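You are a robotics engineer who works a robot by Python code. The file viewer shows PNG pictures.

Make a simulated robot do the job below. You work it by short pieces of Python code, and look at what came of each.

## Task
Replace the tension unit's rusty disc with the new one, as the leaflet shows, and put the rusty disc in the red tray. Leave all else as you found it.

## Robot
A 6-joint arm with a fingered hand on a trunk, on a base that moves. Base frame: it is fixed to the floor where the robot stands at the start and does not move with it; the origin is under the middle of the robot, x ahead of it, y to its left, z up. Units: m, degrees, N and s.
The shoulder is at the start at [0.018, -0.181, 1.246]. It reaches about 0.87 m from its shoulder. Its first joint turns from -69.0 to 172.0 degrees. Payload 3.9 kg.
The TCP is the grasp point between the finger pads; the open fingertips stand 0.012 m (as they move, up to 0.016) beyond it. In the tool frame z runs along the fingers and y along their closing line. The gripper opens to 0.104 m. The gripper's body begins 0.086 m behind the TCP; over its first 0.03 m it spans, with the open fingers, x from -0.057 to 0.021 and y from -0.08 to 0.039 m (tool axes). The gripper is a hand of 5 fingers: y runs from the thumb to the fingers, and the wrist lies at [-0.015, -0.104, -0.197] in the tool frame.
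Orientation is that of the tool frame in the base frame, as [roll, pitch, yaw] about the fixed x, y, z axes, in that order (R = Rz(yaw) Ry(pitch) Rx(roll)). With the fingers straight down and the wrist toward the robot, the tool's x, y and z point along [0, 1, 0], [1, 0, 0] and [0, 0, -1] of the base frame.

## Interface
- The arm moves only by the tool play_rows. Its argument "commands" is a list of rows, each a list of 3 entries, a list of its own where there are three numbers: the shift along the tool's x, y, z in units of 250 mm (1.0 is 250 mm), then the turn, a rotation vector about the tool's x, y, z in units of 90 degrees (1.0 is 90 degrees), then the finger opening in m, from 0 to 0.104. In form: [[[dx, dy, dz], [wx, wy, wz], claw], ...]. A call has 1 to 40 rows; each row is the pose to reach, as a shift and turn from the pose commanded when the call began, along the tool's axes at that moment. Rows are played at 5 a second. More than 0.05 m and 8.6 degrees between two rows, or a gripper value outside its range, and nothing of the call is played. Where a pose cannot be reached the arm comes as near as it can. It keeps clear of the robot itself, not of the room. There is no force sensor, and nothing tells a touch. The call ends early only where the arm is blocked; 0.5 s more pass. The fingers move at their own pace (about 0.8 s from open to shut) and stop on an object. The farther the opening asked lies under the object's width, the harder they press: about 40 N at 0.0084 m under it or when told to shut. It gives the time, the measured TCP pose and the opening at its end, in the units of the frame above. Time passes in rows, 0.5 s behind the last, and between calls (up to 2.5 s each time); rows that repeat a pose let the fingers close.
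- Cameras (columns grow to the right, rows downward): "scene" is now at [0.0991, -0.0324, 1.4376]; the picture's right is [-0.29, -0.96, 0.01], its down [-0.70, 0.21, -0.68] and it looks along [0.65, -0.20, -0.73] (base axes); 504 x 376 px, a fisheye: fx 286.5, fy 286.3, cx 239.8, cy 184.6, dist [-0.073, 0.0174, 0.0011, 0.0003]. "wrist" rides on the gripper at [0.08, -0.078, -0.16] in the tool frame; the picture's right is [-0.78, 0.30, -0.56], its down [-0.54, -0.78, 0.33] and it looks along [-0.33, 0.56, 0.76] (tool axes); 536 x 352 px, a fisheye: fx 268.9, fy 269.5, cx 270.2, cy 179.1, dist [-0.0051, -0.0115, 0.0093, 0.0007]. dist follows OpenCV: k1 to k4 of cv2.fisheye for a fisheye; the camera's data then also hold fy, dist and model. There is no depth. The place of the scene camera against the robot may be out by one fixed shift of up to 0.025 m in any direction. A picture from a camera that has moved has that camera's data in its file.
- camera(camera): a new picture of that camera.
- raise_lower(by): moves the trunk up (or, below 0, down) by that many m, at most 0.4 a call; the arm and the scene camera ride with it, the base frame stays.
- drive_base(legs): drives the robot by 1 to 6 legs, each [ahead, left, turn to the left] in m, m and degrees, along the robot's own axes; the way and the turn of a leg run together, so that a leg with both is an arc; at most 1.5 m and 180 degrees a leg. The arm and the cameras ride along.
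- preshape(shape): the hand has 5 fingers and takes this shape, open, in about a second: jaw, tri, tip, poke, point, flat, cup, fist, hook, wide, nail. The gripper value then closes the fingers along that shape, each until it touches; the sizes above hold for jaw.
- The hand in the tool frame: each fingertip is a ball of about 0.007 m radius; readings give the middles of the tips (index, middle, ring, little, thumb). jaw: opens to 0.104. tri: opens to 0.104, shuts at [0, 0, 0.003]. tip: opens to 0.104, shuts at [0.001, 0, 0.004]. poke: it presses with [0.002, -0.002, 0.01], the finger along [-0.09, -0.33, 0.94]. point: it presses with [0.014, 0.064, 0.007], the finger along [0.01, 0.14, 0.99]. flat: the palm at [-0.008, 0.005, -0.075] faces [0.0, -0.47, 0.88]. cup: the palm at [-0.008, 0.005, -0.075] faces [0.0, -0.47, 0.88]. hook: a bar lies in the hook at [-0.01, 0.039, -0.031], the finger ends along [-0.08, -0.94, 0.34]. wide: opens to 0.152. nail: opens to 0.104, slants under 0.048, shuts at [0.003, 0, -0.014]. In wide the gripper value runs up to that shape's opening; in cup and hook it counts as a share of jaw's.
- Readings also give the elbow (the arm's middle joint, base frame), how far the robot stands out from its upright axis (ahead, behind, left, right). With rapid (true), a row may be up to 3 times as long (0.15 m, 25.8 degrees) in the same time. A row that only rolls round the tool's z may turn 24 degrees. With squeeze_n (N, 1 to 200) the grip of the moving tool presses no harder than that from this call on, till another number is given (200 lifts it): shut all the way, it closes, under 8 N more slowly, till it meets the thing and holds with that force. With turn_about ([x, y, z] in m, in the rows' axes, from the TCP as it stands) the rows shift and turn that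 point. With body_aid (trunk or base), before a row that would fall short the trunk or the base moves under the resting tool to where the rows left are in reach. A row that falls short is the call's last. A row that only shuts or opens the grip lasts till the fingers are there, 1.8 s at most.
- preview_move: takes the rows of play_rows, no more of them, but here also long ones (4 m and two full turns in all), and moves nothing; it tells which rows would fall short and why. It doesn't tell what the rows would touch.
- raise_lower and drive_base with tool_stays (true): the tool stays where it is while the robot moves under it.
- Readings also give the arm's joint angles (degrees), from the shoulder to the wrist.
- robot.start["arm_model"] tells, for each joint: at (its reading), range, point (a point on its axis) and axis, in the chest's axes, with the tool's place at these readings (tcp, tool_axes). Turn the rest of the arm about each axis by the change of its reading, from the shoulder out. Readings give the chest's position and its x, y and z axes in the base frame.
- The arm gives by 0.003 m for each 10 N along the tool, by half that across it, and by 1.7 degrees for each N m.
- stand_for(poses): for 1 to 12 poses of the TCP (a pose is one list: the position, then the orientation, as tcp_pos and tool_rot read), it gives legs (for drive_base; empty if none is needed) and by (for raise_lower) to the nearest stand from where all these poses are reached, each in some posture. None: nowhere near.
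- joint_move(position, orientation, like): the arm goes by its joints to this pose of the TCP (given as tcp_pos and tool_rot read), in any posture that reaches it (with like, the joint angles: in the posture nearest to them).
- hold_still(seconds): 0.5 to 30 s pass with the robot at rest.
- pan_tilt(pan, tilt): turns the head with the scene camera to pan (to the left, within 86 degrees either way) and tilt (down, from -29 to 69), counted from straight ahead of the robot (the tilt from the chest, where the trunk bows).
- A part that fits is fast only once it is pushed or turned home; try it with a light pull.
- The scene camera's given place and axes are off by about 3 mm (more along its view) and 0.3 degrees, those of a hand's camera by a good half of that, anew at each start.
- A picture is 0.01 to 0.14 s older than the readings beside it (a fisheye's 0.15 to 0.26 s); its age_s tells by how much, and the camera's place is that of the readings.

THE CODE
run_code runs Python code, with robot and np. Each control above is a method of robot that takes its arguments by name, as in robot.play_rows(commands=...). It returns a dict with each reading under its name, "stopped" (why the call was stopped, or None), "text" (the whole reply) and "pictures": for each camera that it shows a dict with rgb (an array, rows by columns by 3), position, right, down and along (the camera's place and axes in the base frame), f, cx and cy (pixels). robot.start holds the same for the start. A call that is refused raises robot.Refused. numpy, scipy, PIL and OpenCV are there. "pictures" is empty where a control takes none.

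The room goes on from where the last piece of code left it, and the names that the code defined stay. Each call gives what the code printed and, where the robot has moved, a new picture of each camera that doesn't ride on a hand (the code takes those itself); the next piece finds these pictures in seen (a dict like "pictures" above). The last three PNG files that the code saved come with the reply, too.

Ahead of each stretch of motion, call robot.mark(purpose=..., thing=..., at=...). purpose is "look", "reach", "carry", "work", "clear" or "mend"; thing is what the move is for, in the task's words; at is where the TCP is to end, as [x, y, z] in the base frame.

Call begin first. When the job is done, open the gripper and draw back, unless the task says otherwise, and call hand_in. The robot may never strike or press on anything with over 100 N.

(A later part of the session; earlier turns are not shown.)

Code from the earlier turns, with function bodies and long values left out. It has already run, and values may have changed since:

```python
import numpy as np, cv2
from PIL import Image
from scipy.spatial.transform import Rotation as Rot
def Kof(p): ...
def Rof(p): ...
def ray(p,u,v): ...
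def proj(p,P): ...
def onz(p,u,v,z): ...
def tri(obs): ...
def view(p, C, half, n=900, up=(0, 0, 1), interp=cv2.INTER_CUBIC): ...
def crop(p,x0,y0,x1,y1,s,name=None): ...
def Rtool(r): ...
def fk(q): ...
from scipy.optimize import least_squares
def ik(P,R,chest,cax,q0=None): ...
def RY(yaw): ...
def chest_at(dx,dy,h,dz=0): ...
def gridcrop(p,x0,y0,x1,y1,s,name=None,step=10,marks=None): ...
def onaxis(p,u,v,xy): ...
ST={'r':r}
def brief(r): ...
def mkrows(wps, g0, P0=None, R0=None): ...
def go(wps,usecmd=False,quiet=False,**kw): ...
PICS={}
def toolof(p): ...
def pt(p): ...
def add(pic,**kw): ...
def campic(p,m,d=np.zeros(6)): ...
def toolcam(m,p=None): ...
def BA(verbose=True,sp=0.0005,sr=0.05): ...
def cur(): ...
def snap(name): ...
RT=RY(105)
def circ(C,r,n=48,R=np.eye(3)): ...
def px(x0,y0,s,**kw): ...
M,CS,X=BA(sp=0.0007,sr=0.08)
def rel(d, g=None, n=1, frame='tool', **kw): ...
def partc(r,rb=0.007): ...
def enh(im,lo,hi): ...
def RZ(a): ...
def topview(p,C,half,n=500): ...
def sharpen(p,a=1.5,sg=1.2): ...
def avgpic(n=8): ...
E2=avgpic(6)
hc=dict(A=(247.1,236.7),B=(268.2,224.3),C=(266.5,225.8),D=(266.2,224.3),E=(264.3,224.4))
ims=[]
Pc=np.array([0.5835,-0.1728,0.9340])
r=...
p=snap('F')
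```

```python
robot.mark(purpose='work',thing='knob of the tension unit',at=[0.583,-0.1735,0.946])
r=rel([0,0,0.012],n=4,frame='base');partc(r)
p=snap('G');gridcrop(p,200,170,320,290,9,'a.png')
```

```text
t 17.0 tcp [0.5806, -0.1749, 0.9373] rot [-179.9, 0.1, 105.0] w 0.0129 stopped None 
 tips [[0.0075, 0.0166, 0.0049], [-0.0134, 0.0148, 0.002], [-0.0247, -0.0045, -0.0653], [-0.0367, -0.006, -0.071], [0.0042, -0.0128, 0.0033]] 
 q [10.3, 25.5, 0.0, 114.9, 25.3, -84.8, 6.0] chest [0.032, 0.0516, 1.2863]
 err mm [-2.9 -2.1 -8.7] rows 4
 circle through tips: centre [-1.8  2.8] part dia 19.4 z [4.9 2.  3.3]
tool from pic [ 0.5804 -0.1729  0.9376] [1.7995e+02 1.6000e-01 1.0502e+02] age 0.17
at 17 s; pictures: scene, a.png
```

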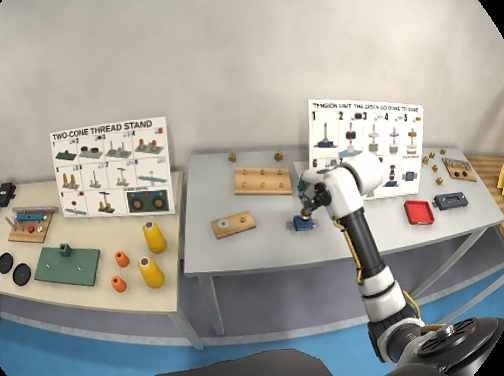

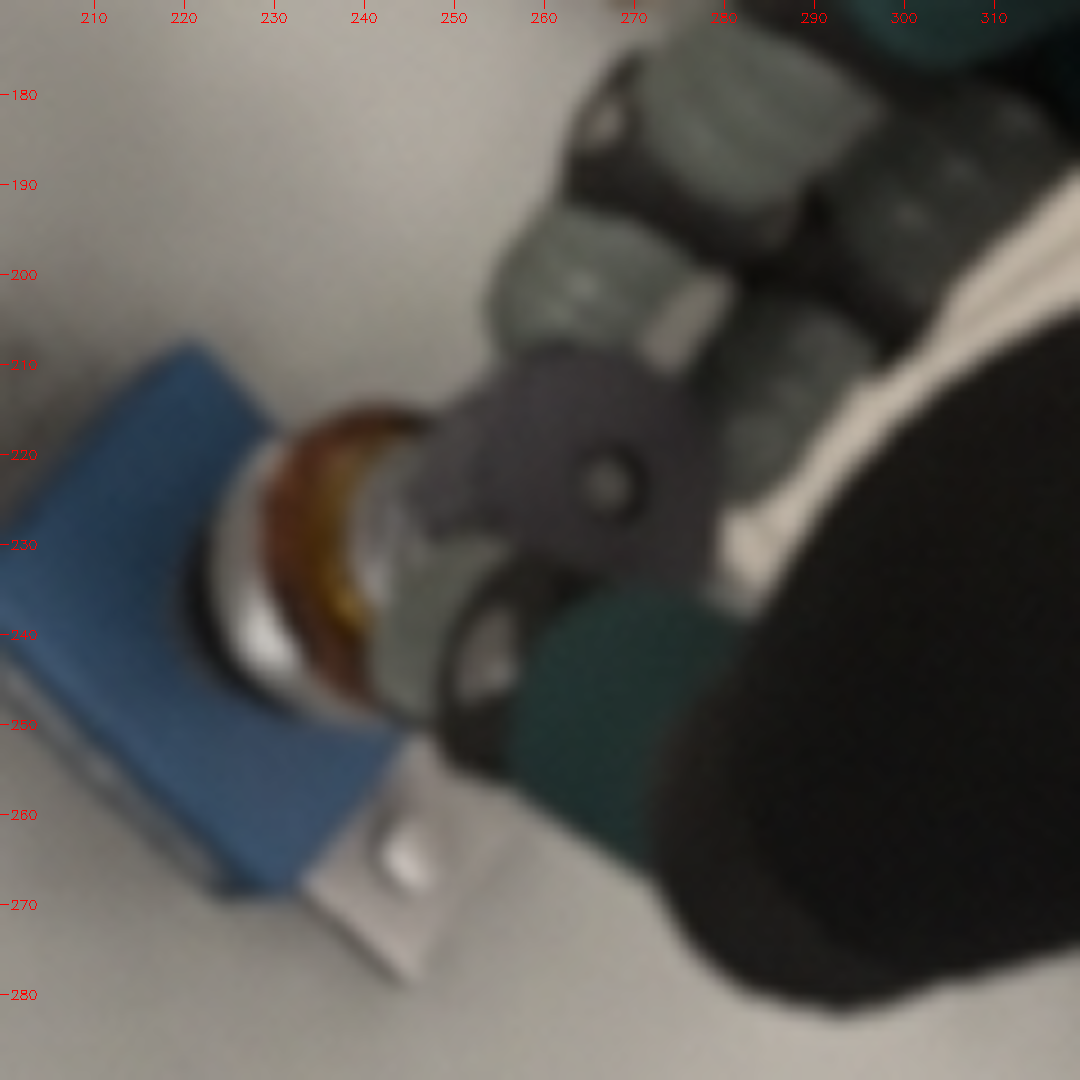

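```python
ch=np.array(ST['r']['chest position']);ca=ST['r']['chest axes']
for seq in (range(105,271,15),range(105,-61,-15)):
    q=ST['r']['joint angles']
    for yw in seq:
        o=ik([0.583,-0.173,0.937],RY(yw),ch,ca,q);q=o[0];print(yw,o)
for tot in (135,-150):
    n=abs(tot)//15
    rows=[[[0,0,0.0],[0,0,-np.sign(tot)*15*i/90],0.0] for i in range(1,n+1)]
    print(robot.preview_move(commands=rows)['text'])
```

```text
105 (array([ 11.,  26.,   0., 114.,  26., -84.,   6.]), 0.0, array([ 0.206, -0.244,  0.998]))
120 (array([ 11.,  32.,   0., 112.,  40., -82.,  -6.]), 0.0, array([ 0.211, -0.273,  1.015]))
135 (array([ 14.,  35.,   0., 108.,  53., -83., -21.]), 0.0, array([ 0.224, -0.288,  1.03 ]))
150 (array([ 18.,  36.,   0., 102.,  63., -88., -37.]), 0.0, array([ 0.243, -0.289,  1.04 ]))
165 (array([ 24.,  34.,   0.,  95.,  68., -96., -52.]), 0.0, array([ 0.267, -0.277,  1.047]))
180 (array([  30.,   32.,    0.,   87.,   69., -106.,  -67.]), 0.0, array([ 0.293, -0.258,  1.054]))
195 (array([  35.,   29.,    0.,   81.,   67., -115.,  -81.]), 4.2, array([ 0.314, -0.24 ,  1.062]))
210 (array([  33.,   30.,    0.,   83.,   70., -115.,  -93.]), 33.8, array([ 0.305, -0.247,  1.058]))
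225 (array([  30.,   31.,    0.,   86.,   71., -115., -104.]), 63.0, array([ 0.293, -0.255,  1.053]))
240 (array([  26.,   32.,    0.,   91.,   71., -115., -116.]), 90.3, array([ 0.278, -0.265,  1.047]))
255 (array([  23.,   34.,    0.,   96.,   69., -115., -130.]), 114.5, array([ 0.262, -0.275,  1.043]))
270 (array([  19.,   35.,    0.,  100.,   64., -115., -146.]), 134.4, array([ 0.248, -0.281,  1.037]))
105 (array([ 11.,  26.,   0., 114.,  26., -84.,   6.]), 0.0, array([ 0.206, -0.244,  0.998]))
90 (array([ 12.,  18.,   0., 114.,  11., -87.,  16.]), 0.0, array([ 0.206, -0.204,  0.983]))
75 (array([ 13.,  11.,   0., 111.,  -4., -90.,  25.]), 0.0, array([ 0.211, -0.163,  0.976]))
60 (array([ 16.,   6.,   0., 108., -17., -93.,  34.]), 0.0, array([ 0.22 , -0.129,  0.976]))
45 (array([ 19.,   2.,   0., 102., -28., -96.,  46.]), 0.0, array([ 0.232, -0.103,  0.981]))
30 (array([  22.,   -1.,    0.,   96.,  -36., -101.,   58.]), 0.0, array([ 0.247, -0.086,  0.989]))
15 (array([  26.,   -2.,    0.,   89.,  -41., -107.,   71.]), 0.0, array([ 0.266, -0.077,  1.   ]))
0 (array([  30.,   -2.,    0.,   82.,  -42., -113.,   84.]), 0.0, array([ 0.286, -0.072,  1.013]))
-15 (array([  33.,   -2.,    0.,   76.,  -43., -115.,   99.]), 19.0, array([ 0.296, -0.068,  1.022]))
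-30 (array([  35.,   -2.,    0.,   69.,  -42., -115.,  114.]), 45.7, array([ 0.307, -0.067,  1.03 ]))
-45 (array([  72.,    2.,    0.,    2.,  -20., -113.,  144.]), 48.1, array([ 0.421, -0.071,  1.206]))
-60 (array([  73.,    4.,    0.,    2.,  -13., -115.,  156.]), 36.2, array([ 0.424, -0.08 ,  1.212]))
would fall short: row 7, 8, 9 (row 7: joint 5 at its end (1 is at the shoulder); short by 0.003 m and 17.0 degrees; the last pose is in reach with the trunk moved by -0.2 m; with body_aid the robot looks for a place from which the rows are in reach)
fingertips at the last pose, as now bent (base frame): [[0.563, -0.172, 0.942], [0.575, -0.155, 0.943], [0.597, -0.154, 1.012], [0.605, -0.145, 1.017], [0.59, -0.184, 0.944]]
would fall short: row 8, 9, 10 (row 8: joint 5 at its end (1 is at the shoulder); short by 0.002 m and 12.0 degrees; no clear posture reaches the last pose from here; it does with the base 0.071 m ahead and 0.071 to the left and the trunk moved by -0.3; with body_aid the robot looks for a place from which the rows are in reach)
fingertips at the last pose, as now bent (base frame): [[0.574, -0.191, 0.942], [0.561, -0.176, 0.943], [0.566, -0.153, 1.012], [0.559, -0.143, 1.017], [0.593, -0.168, 0.943]]
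at 17 s; pictures: scene
```

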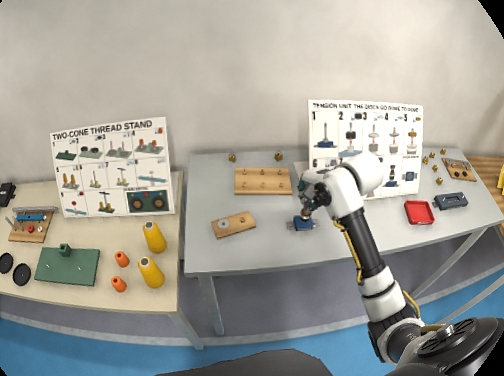

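```python
robot.mark(purpose='work',thing='knob of the tension unit',at=[0.583,-0.1735,0.937])
def turn(P,yaw0,yaw1,g=None,step=12,P1=None):
    n=int(np.ceil(abs(yaw1-yaw0)/7.5));P=np.array(P,float);P1=P if P1 is None else np.array(P1,float)
    return [(P+(P1-P)*i/n,RY(yaw0+(yaw1-yaw0)*i/n),g,0.05) for i in range(1,n+1)]
Pc=np.array([0.5835,-0.1728,0.937])
r=go([(Pc,None,0.0,0.005)]+turn(Pc,105,180,P1=Pc+[0,0,0.001]),usecmd=True,squeeze_n=18);partc(r)
p=snap('H');gridcrop(p,200,170,320,290,9,'a.png');crop(p,0,0,536,352,2.5,'b.png')
```

```text
t 20.5 tcp [0.584, -0.1768, 0.9379] rot [-180.0, 0.5, 179.7] w 0.0171 stopped None 
 tips [[0.0089, 0.0167, 0.0043], [-0.0095, 0.0159, 0.0035], [-0.0247, -0.0045, -0.0653], [-0.0367, -0.006, -0.071], [0.0051, -0.0148, 0.0034]] 
 q [29.5, 31.8, 0.0, 88.7, 69.3, -106.1, -66.1] chest [0.0339, 0.0512, 1.2862]
 err mm [ 0.5 -4.  -0.1] rows 15
 circle through tips: centre [0.3 1.8] part dia 20.5 z [4.3 3.5 3.4]
tool from pic [ 0.5815 -0.1766  0.9362] [-179.95    0.5   179.75] age 0.194
at 20 s; pictures: scene, a.png, b.png
```

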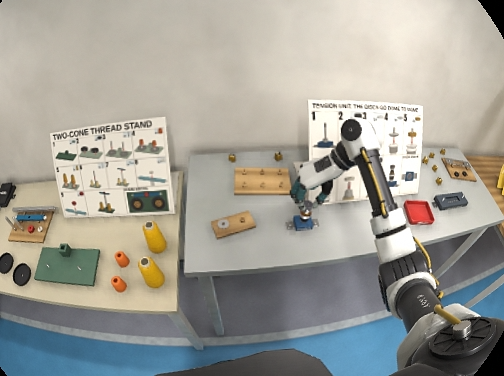

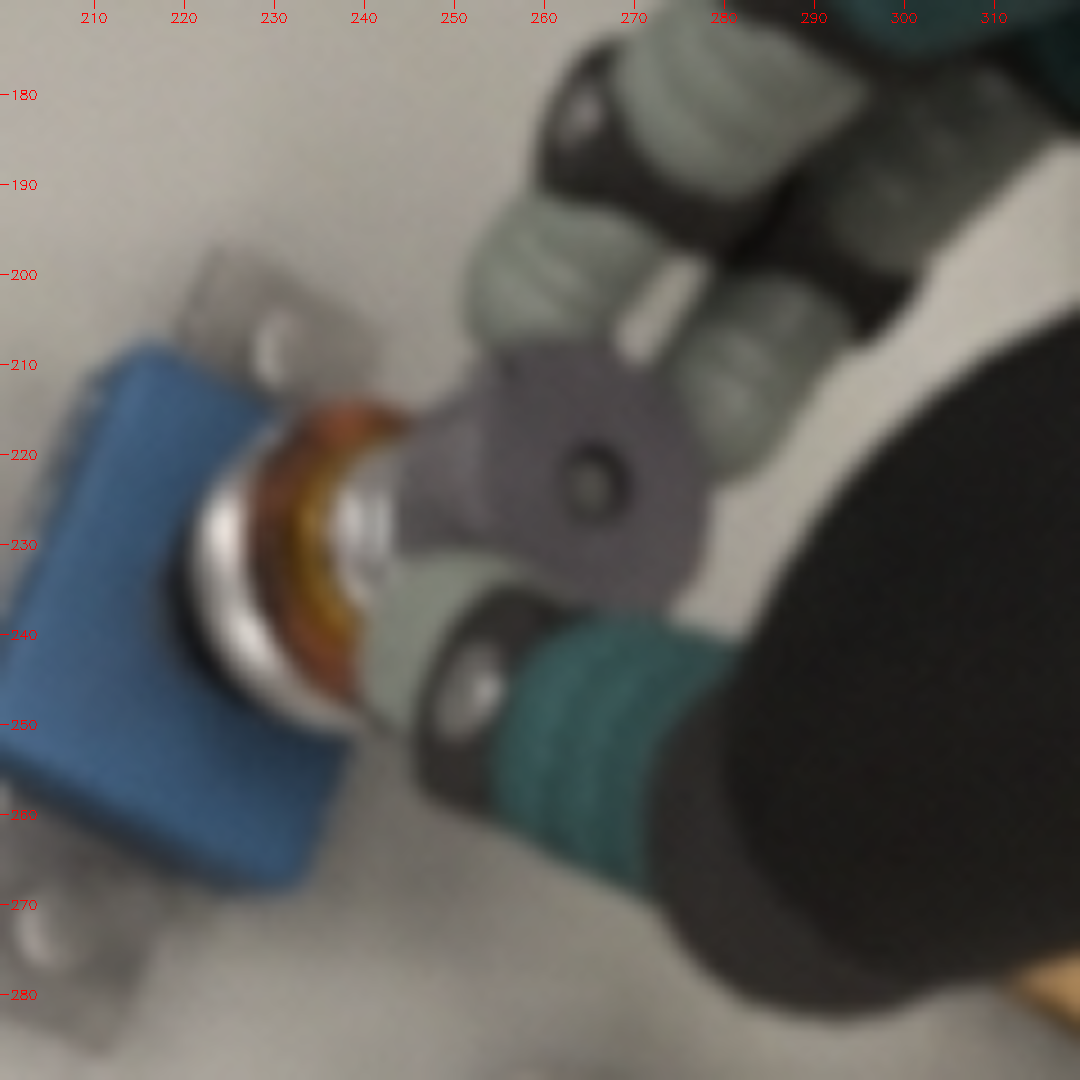

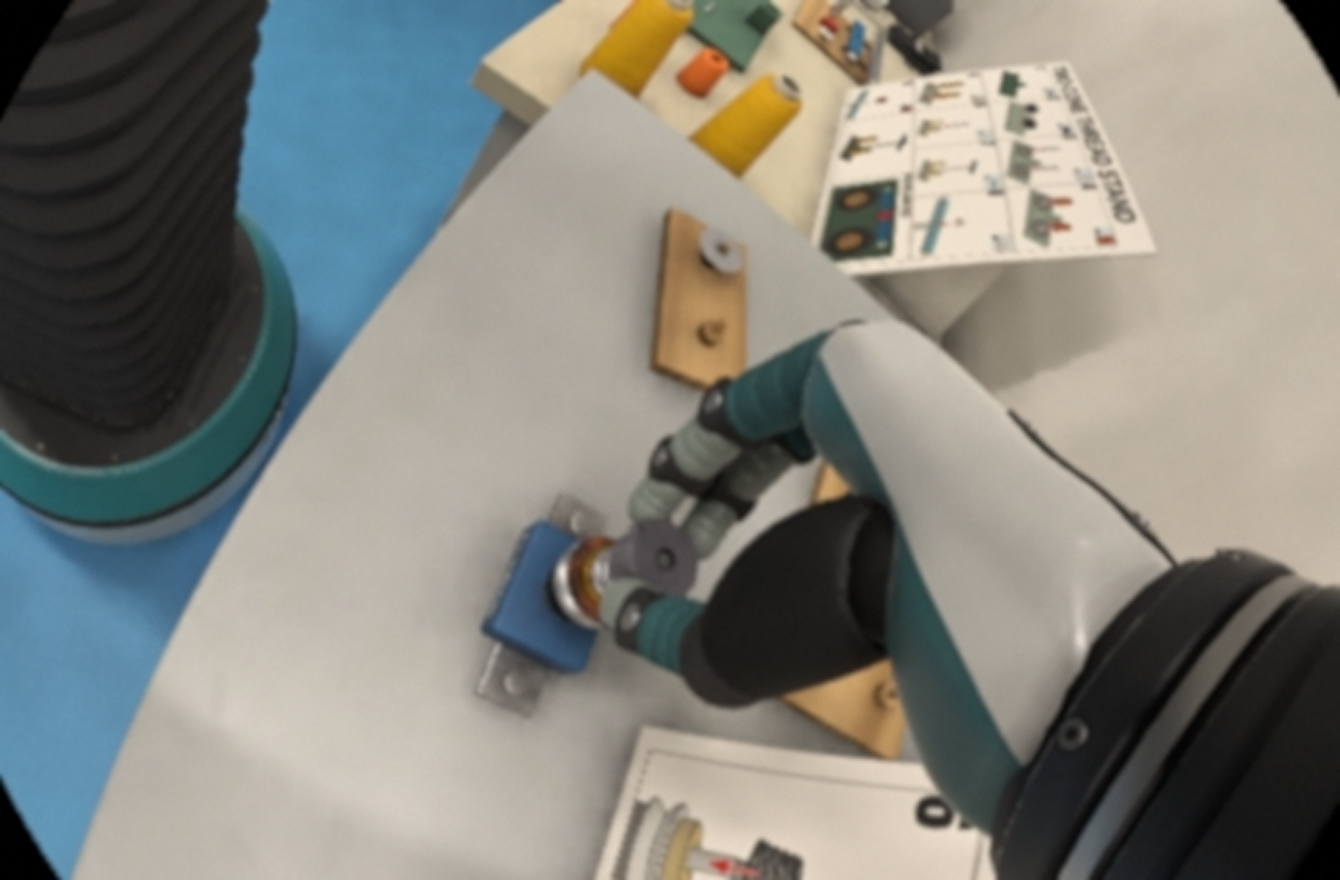

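```python
robot.mark(purpose='work',thing='knob of the tension unit',at=[0.583,-0.1745,0.943])
r=rel([0,0,0.006],n=2,frame='base');partc(r)
p=snap('I');gridcrop(p,200,170,320,290,9,'a.png')
```

```text
t 21.0 tcp [0.5839, -0.1752, 0.9389] rot [-180.0, 0.2, 179.8] w 0.0169 stopped None 
 tips [[0.0089, 0.0167, 0.0043], [-0.0097, 0.0163, 0.0046], [-0.0247, -0.0045, -0.0653], [-0.0367, -0.006, -0.071], [0.0055, -0.0146, 0.003]] 
 q [29.5, 32.0, 0.0, 89.0, 69.6, -106.3, -65.7] chest [0.0347, 0.0507, 1.2868]
 err mm [ 0.4 -2.4 -5.1] rows 2
 circle through tips: centre [-0.1  1.8] part dia 20.7 z [4.3 4.6 3. ]
tool from pic [ 0.5819 -0.1761  0.9377] [-179.96    0.21  179.71] age 0.178
at 21 s; pictures: scene, a.png
```

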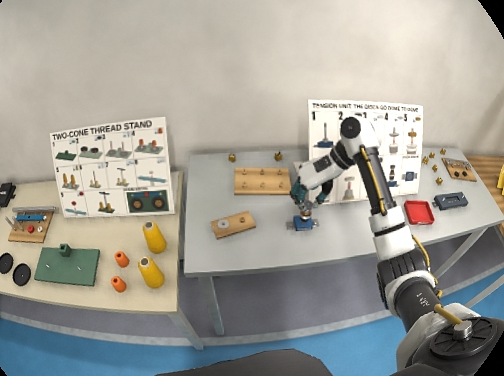

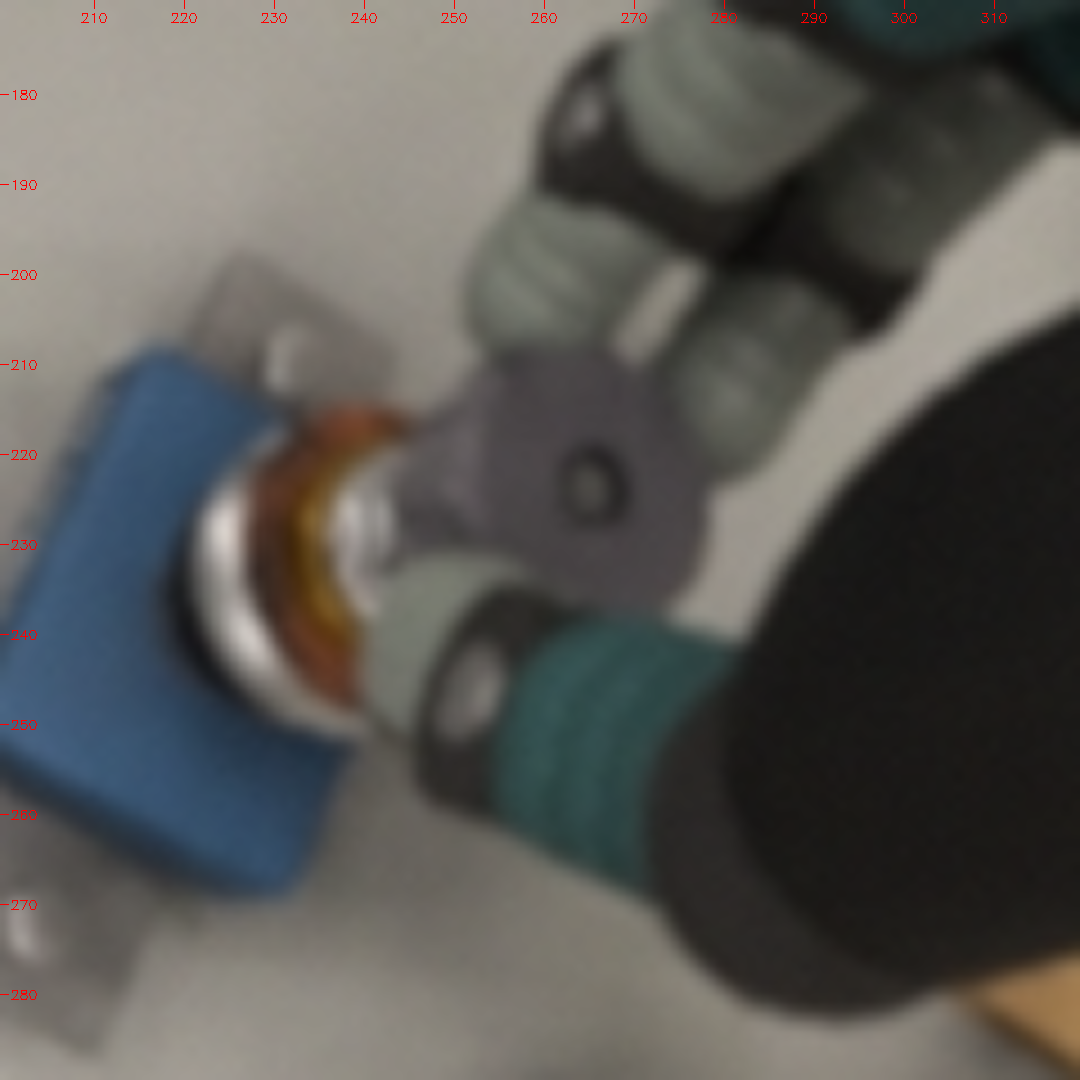

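```python
robot.mark(purpose='reach',thing='knob of the tension unit',at=[0.583,-0.1735,0.9345])
Pc=np.array([0.5835,-0.1728,0.9350])
r=go([(ST['P']+[0,0,-0.006],None,0.0,0.01),(ST['P']+[0,0,-0.006],None,0.036,0.01)]+turn(Pc+[0,0,0.002],180,10,g=0.036,P1=Pc)+[(Pc,None,None,0.01)],usecmd=True)
p=snap('J');gridcrop(p,170,170,320,300,8,'a.png');crop(p,0,0,536,352,2.5,'b.png')
```

```text
t 27.2 tcp [0.5816, -0.1744, 0.9355] rot [179.9, 0.2, 9.8] w 0.0376 stopped None 
 tips [[0.009, 0.0247, 0.0039], [-0.0095, 0.0249, 0.0036], [-0.025, -0.0068, -0.0554], [-0.0375, -0.0077, -0.0619], [0.0003, -0.0264, 0.0034]] 
 q [27.4, -2.2, 0.0, 86.9, -41.9, -108.7, 75.4] chest [0.0305, 0.0541, 1.2871]
 err mm [-1.9 -1.6  0.5] rows 26
tool from pic [ 0.5827 -0.1734  0.9353] [1.7981e+02 1.6000e-01 9.7400e+00] age 0.174
at 27 s; pictures: scene, a.png, b.png
```

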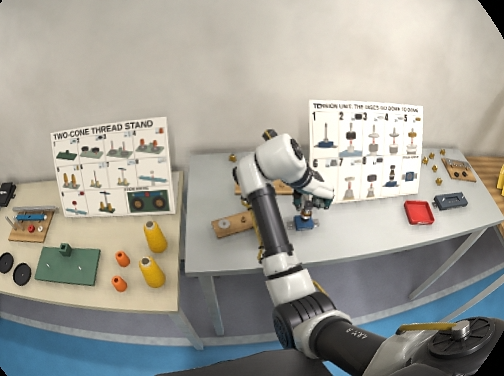

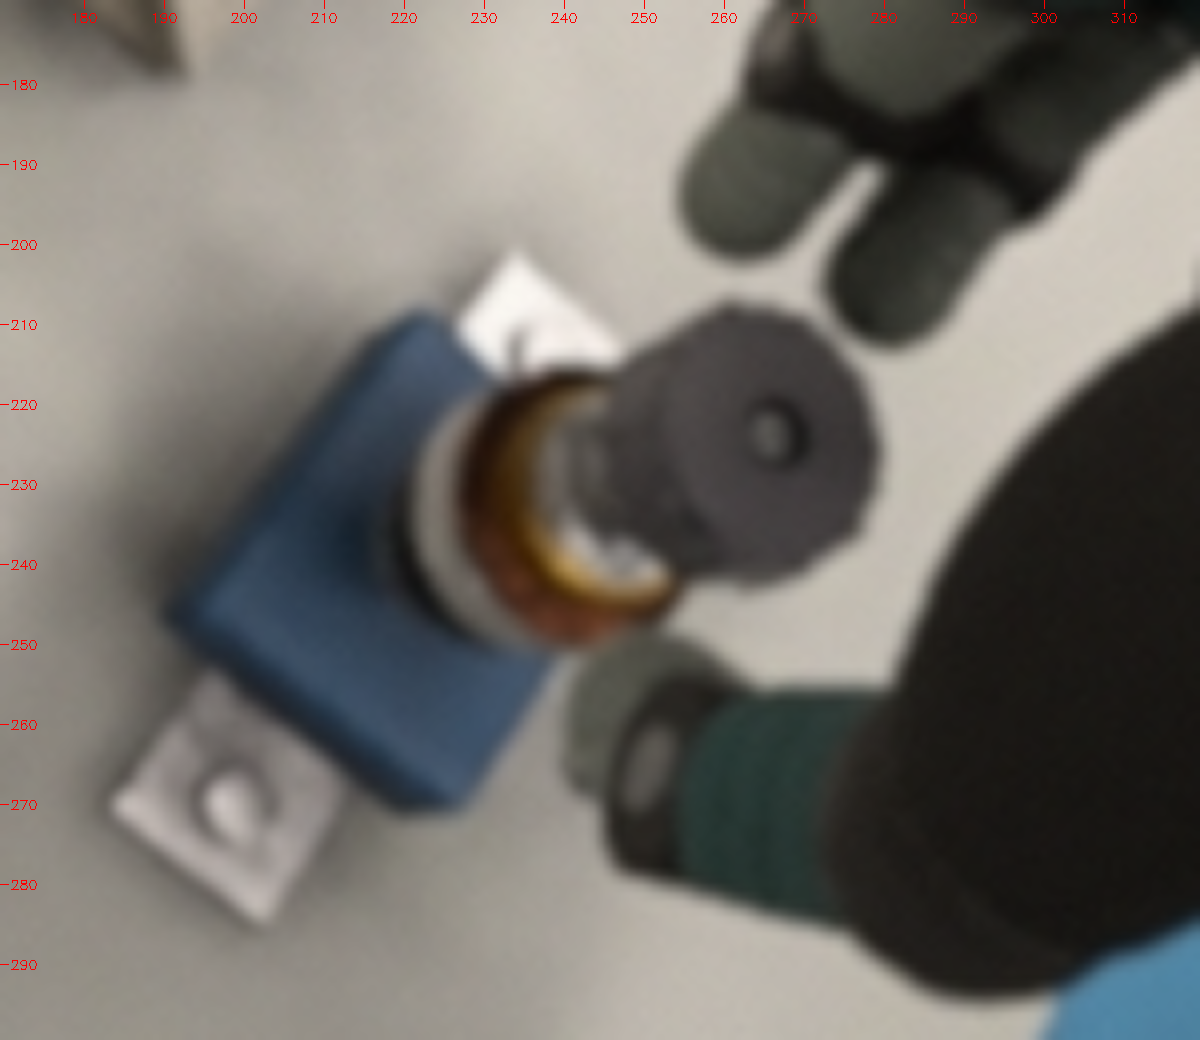

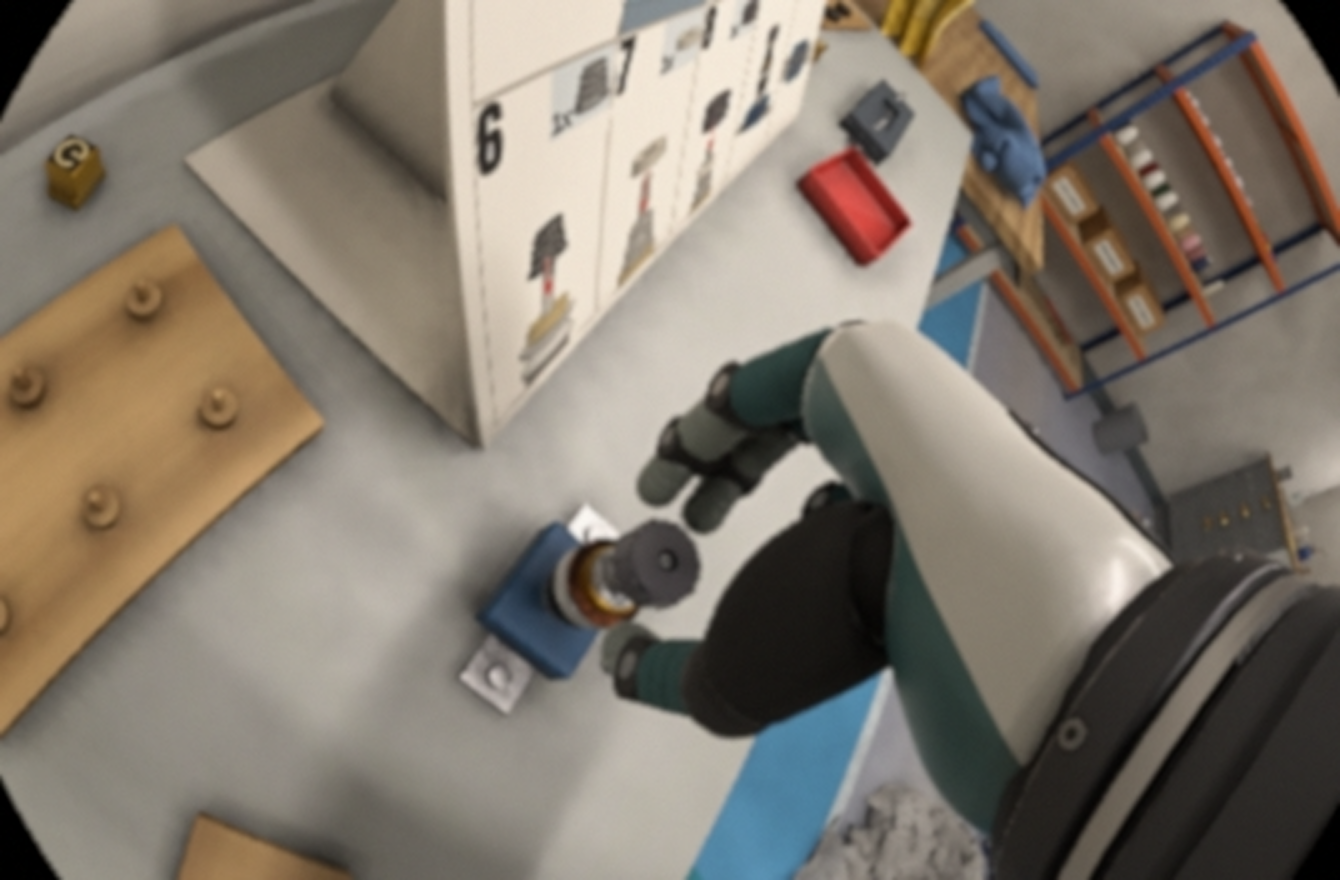

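```python
hc.update(J=(266.6,223.6),I=(265.5,223.7),G=(267,223.5))
def sub(p,u,v,h=9,s=24):
    g=(np.arange(2*h*s)+.5)/s-h;U,V=np.meshgrid(g+u,g+v)
    return cv2.remap(p['rgb'],U.astype(np.float32),V.astype(np.float32),cv2.INTER_LANCZOS4)
ims=[enh(sub(PICS[k],*hc[k]),15,110) for k in 'BDEGIJ']
Image.fromarray(np.vstack([np.hstack(ims[:3]),np.hstack(ims[3:])])).save('a.png')
Image.fromarray(np.hstack([enh(sub(PICS[k],hc[k][0]-14,hc[k][1]+6,36,10),10,170) for k in 'BJ'])).save('b.png')
```

```text
at 27 s; pictures: a.png, b.png
```

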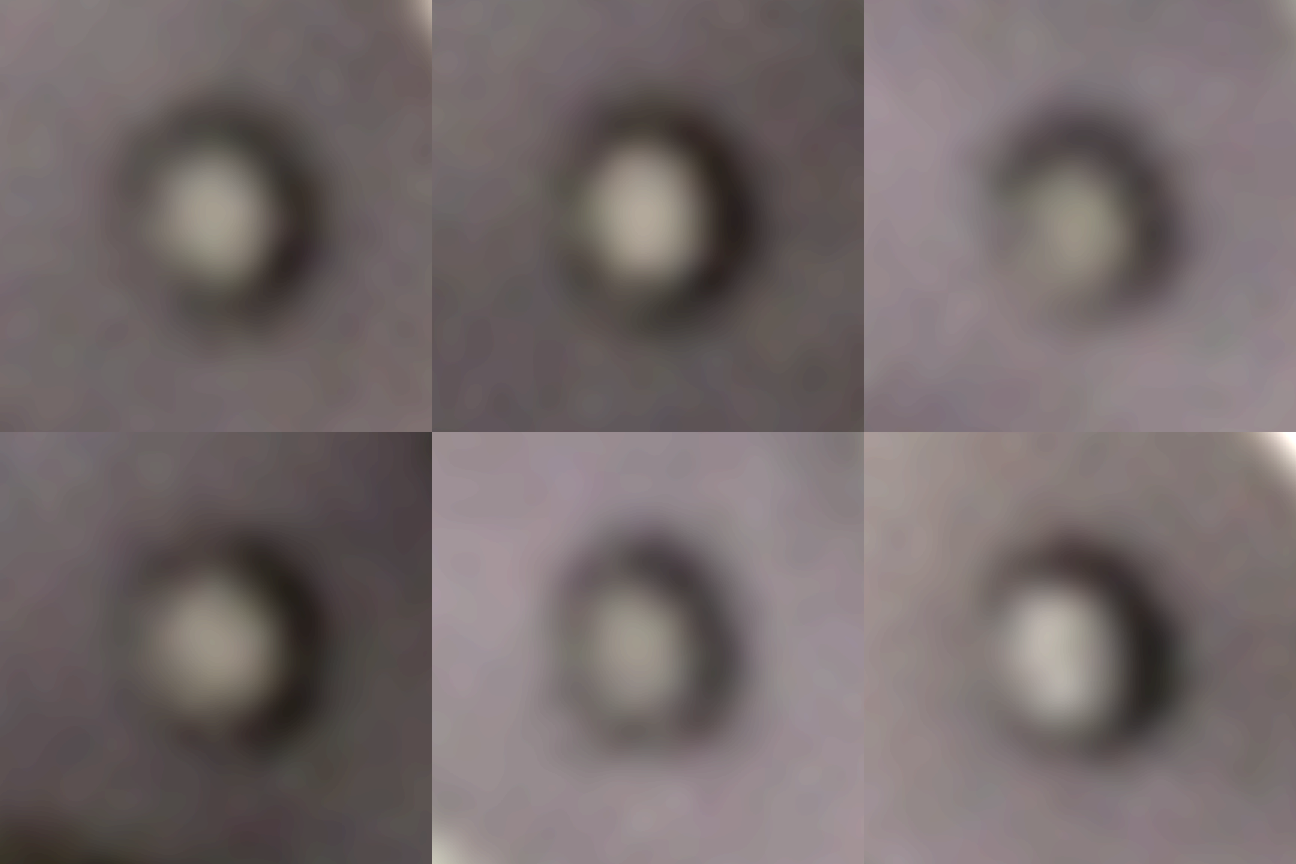

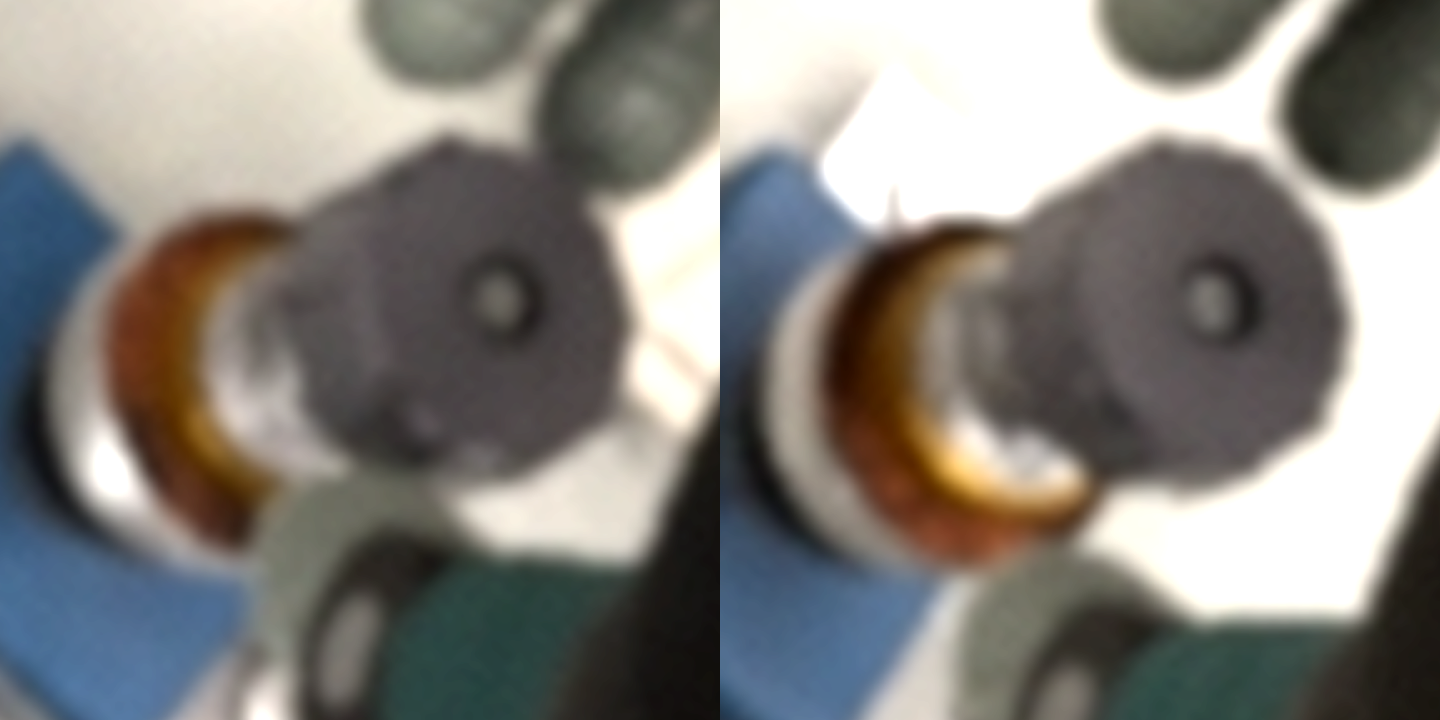

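```python
robot.mark(purpose='work',thing='knob of the tension unit',at=[0.583,-0.1735,0.937])
Pc=np.array([0.5835,-0.1728,0.9350])
r=go([(Pc,None,0.0,0.01)],usecmd=True,squeeze_n=18);partc(r)
p=snap('K')
r=go(turn(Pc,10,180,P1=Pc+[0,0,0.003])+[(Pc+[0,0,0.005],None,None,0.01)],usecmd=True);partc(r)
p=snap('L');Image.fromarray(np.hstack([gridcrop(PICS[k],210,180,300,270,8) for k in 'KL'])).save('a.png')
```

```text
t 28.5 tcp [0.5813, -0.1749, 0.9351] rot [179.8, 0.1, 9.9] w 0.0208 stopped None 
 tips [[0.0093, 0.0149, 0.0044], [-0.0091, 0.014, 0.0021], [-0.0246, -0.007, -0.0578], [-0.0356, -0.0077, -0.0648], [0.0003, -0.0181, 0.002]] 
 q [27.3, -2.2, 0.0, 87.0, -41.9, -108.6, 75.3] chest [0.0304, 0.0537, 1.2871]
 err mm [-2.2 -2.1  0.1] rows 1
 circle through tips: centre [ 0.8 -0.5] part dia 21.2 z [4.4 2.1 2. ]
tool from pic [ 0.5825 -0.1738  0.9349] [179.82   0.23   9.87] age 0.193
t 33.7 tcp [0.585, -0.1731, 0.9369] rot [-180.0, 0.3, 179.9] w 0.0165 stopped None 
 tips [[0.0086, 0.0148, 0.0038], [-0.0099, 0.0127, 0.0031], [-0.0251, -0.0048, -0.0661], [-0.0373, -0.0064, -0.0699], [-0.001, -0.0174, 0.0015]] 
 q [29.5, 31.7, 0.0, 88.8, 69.2, -106.2, -66.2] chest [0.0346, 0.0511, 1.2861]
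 err mm [ 1.5 -0.3 -3.1] rows 24
 circle through tips: centre [ 1.  -0.5] part dia 20.1 z [3.8 3.1 1.5]
tool from pic [ 0.583  -0.1741  0.9359] [180.     0.38 179.97] age 0.171
at 34 s; pictures: scene, a.png
```

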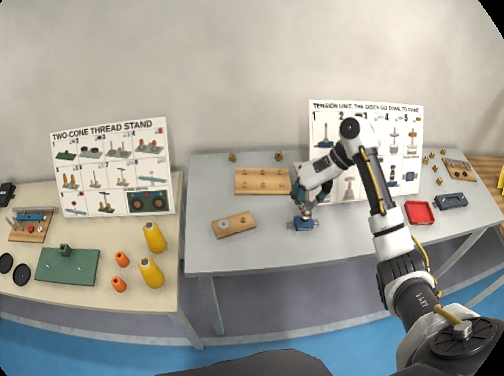

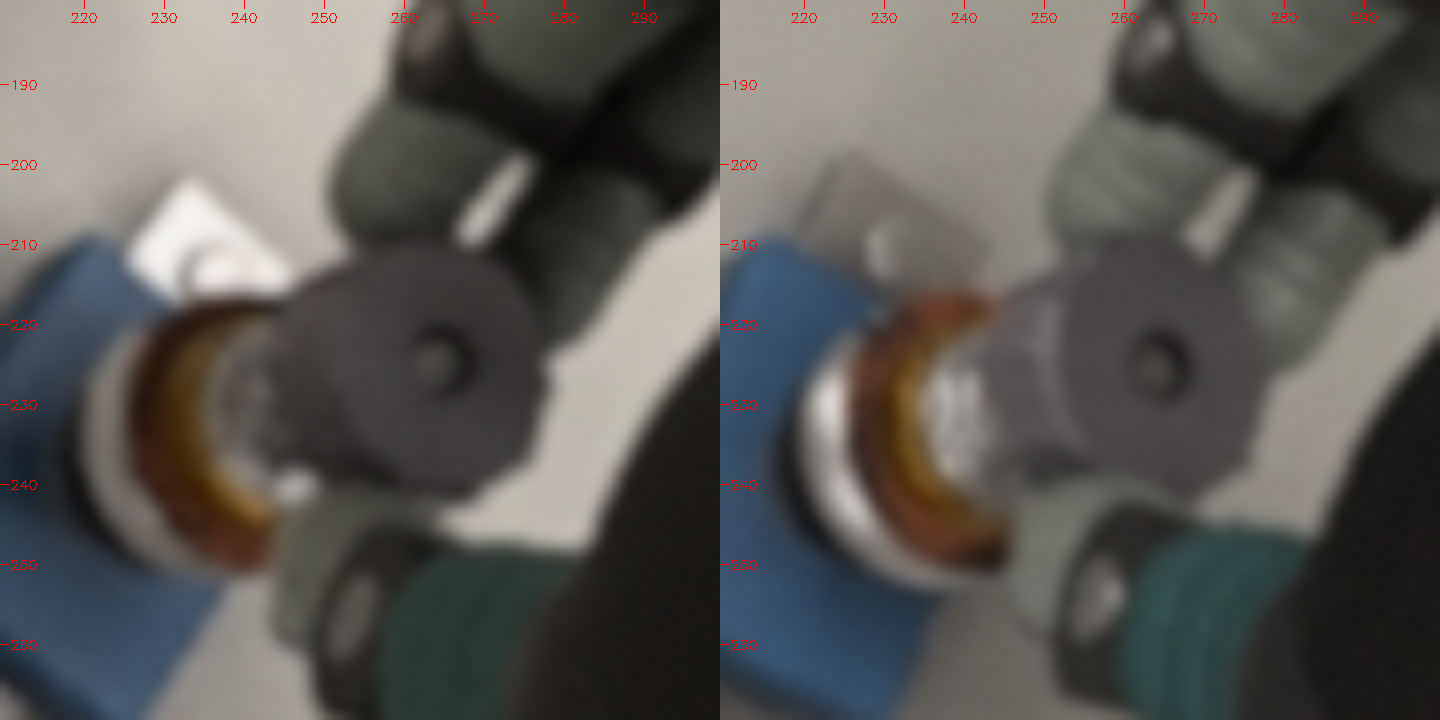

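```python
from scipy.optimize import minimize
from scipy import ndimage as ndi
def samp(c,P):
    uv=proj(c,P);f=c['rgb'].astype(float)
    return np.stack([ndi.map_coordinates(f[...,i],[uv[...,1],uv[...,0]],order=3,mode='nearest') for i in range(3)],-1)
def reg(c1,c2,mask,z,init=(0,0)):
    v,u=np.nonzero(mask);P=np.array([onz(c1,a,b,z) for a,b in zip(u,v)]);I1=c1['rgb'][v,u].astype(float)
    def f(d):
        I2=samp(c2,P+[d[0]*1e-3,d[1]*1e-3,0]);A=np.c_[I2.ravel(),np.ones(I2.size)]
        k=np.linalg.lstsq(A,I1.ravel(),rcond=None)[0];return A@k-I1.ravel()
    o=least_squares(f,init,diff_step=None,x_scale=1,jac='3-point');return o.x.round(2),round(float(np.sqrt(np.mean(o.fun**2))),1)
def polymask(pts):
    m=np.zeros((352,536),np.uint8);cv2.fillPoly(m,[np.int32(pts)],1);return m>0
def diskmask(u,v,r):
    V,U=np.mgrid[:352,:536];return (U-u)**2+(V-v)**2<r*r
for a,b in(('I','L'),('H','L'),('H','I')):
    c1,c2=campic(PICS[a],M),campic(PICS[b],M)
    print(a,b,'view dir',(ray(c1,265,224)[:2]/-ray(c1,265,224)[2]).round(2))
    print(' hole',reg(c1,c2,diskmask(265.5,223.6,6.5),0.937))
    print(' knob rim',reg(c1,c2,polymask([(274,225),(283,225),(279,236),(271,235)])|diskmask(265.5,223.6,6.5),0.937))
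    print(' rusty',reg(c1,c2,polymask([(225,222),(232,213),(242,211),(240,218),(234,228),(235,240),(236,248),(226,240)]),0.905))
    print(' block',reg(c1,c2,polymask([(197,245),(212,205),(222,206),(218,222),(208,247),(232,258),(232,272),(198,256)]),0.866))
```

```text
I L view dir [0.5 0.5]
 hole (array([-0.12, -0.6 ]), 2.9)
 knob rim (array([ 0.07, -0.75]), 4.6)
 rusty (array([ 0.09, -0.64]), 5.8)
 block (array([ 0.05, -0.4 ]), 3.4)
H L view dir [0.5  0.51]
 hole (array([1.09, 0.36]), 2.5)
 knob rim (array([1.24, 0.26]), 4.2)
 rusty (array([0.92, 0.31]), 6.2)
 block (array([0.9, 0.4]), 4.5)
H I view dir [0.5  0.51]
 hole (array([1.19, 0.98]), 2.2)
 knob rim (array([1.18, 1.01]), 2.2)
 rusty (array([0.82, 0.94]), 4.0)
 block (array([0.83, 0.8 ]), 3.8)
at 34 s; pictures: none, as the robot has not moved
```

```python
robot.mark(purpose='work',thing='knob of the tension unit',at=[0.583,-0.175,0.952])
Pc=np.array([0.5830,-0.1755,0.9355])
r=go([(Pc,None,0.0,0.01),(Pc,None,0.0,0.01),(Pc,None,0.0,0.01),(Pc+[0,0,0.018],None,0.0,0.0045)],usecmd=True,squeeze_n=40);partc(r)
p=snap('M');gridcrop(p,200,170,320,290,9,'a.png')
```

```text
t 36.4 tcp [0.5835, -0.1748, 0.954] rot [-179.9, 0.3, -179.9] w 0.0 stopped None 
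 tips [[0.008, -0.0027, 0.0011], [-0.006, 0.0083, 0.0068], [-0.0248, -0.0064, -0.0587], [-0.0363, -0.008, -0.0634], [-0.001, 0.0045, -0.001]] 
 q [31.0, 32.2, 0.0, 89.0, 70.1, -107.8, -64.8] chest [0.0309, 0.0522, 1.2865]
 err mm [0.5 0.7 0.5] rows 7
 circle through tips: centre [-220.1 -278.6] part dia 702.0 z [ 1.1  6.8 -1. ]
tool from pic [ 0.5825 -0.1752  0.9529] [-179.88    0.23  179.9 ] age 0.176
at 36 s; pictures: scene, a.png
```

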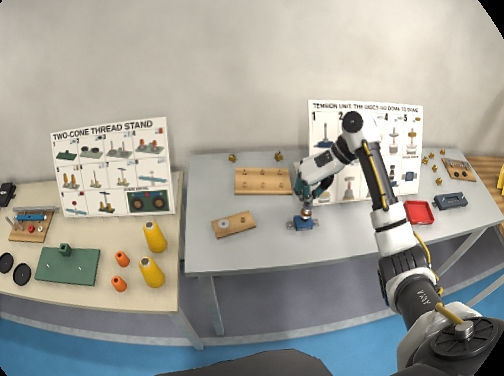

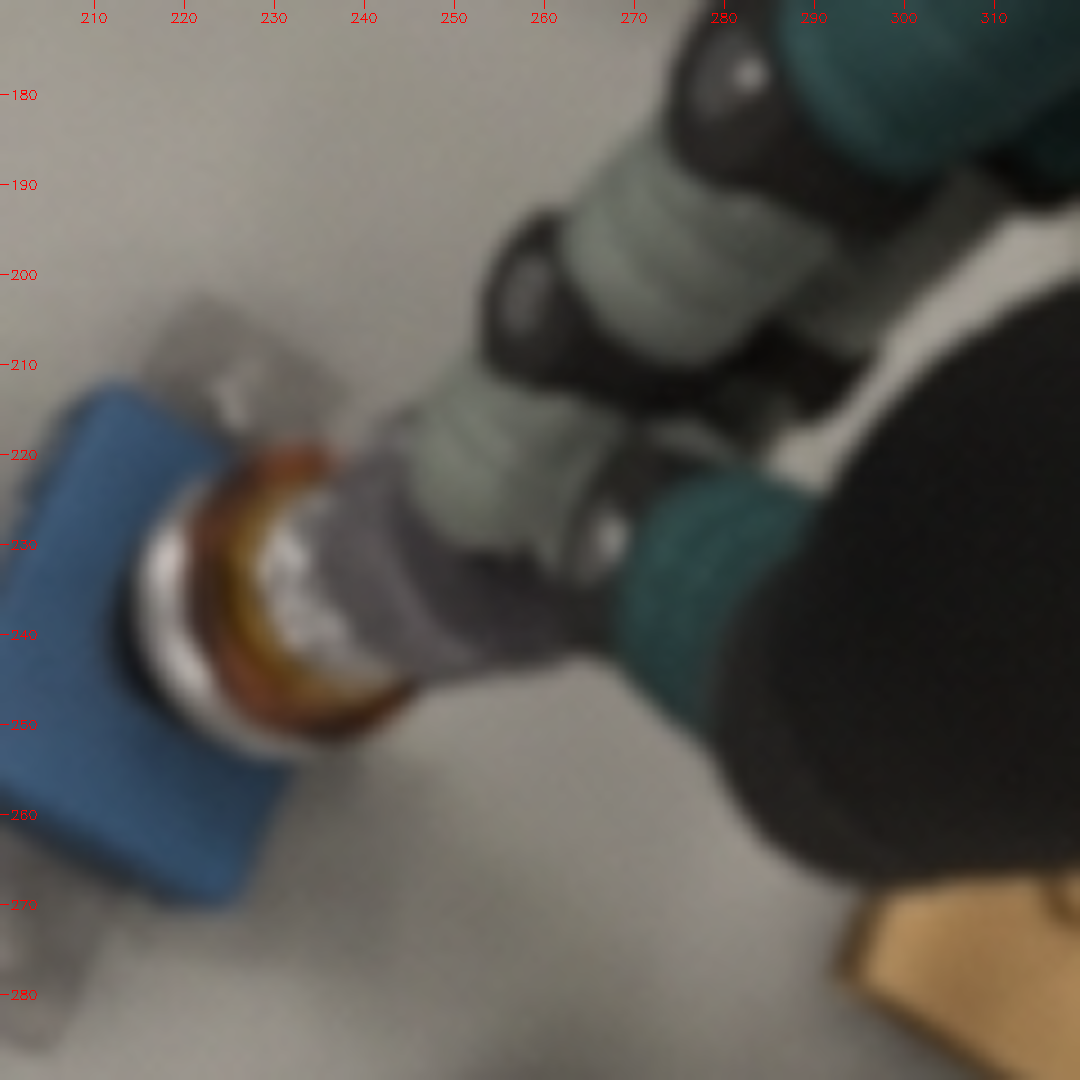

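```python
robot.mark(purpose='mend',thing='knob of the tension unit',at=[0.583,-0.1735,0.935])
Pc=np.array([0.5835,-0.1728,0.9350]);Pn=ST['P'].copy()
r=go(turn(Pn,180,150,g=0.036)+turn(Pn,150,10,g=0.036,P1=Pc)+[(Pc,None,None,0.01)],usecmd=True)
p=snap('N');Image.fromarray(np.hstack([gridcrop(PICS[k],210,190,290,270,9) for k in 'JN'])).save('a.png')
c1,c2=campic(PICS['J'],M),campic(PICS['N'],M)
def rise(c1,c2):
    vd=ray(c1,265,224)[:2]/-ray(c1,265,224)[2];print('view dir',vd.round(2))
    a=reg(c1,c2,diskmask(266.6,223.6,6.5),0.937);print(' hole',a)
    b=reg(c1,c2,polymask([(258,205),(270,206),(282,218),(282,238),(266,247),(256,240),(252,222)]),0.937);print(' knob',b)
    d=reg(c1,c2,polymask([(219,228),(230,216),(243,212),(243,220),(235,228),(238,242),(246,247),(240,253),(226,250),(219,240)]),0.903);print(' discs',d)
    e=reg(c1,c2,polymask([(187,246),(218,205),(226,208),(216,226),(214,245),(234,256),(228,275),(215,273)]),0.866);print(' block',e)
    print(' rise mm',((b[0]-d[0])@vd/(vd@vd)).round(2),((a[0]-d[0])@vd/(vd@vd)).round(2))
rise(c1,c2)
```

```text
t 42.7 tcp [0.5822, -0.1744, 0.9354] rot [179.9, -0.2, 9.9] w 0.0356 stopped None 
 tips [[0.0088, 0.0253, 0.0043], [-0.0085, 0.0247, 0.004], [-0.0251, -0.0074, -0.0552], [-0.0364, -0.0078, -0.0621], [-0.0007, -0.0261, 0.0028]] 
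 q [27.1, -2.1, 0.0, 87.3, -41.8, -108.5, 75.4] chest [0.0307, 0.0549, 1.2868]
 err mm [-1.3 -1.6  0.4] rows 25
tool from pic [ 0.5825 -0.1743  0.9343] [ 1.7978e+02 -1.1000e-01  9.9400e+00] age 0.192
view dir [-0.4  -0.59]
 hole (array([0.39, 0.92]), 4.3)
 knob (array([0.12, 0.51]), 5.5)
 discs (array([0.24, 0.56]), 6.8)
 block (array([0.24, 0.43]), 2.9)
 rise mm 0.15 -0.54
at 43 s; pictures: scene, a.png
```

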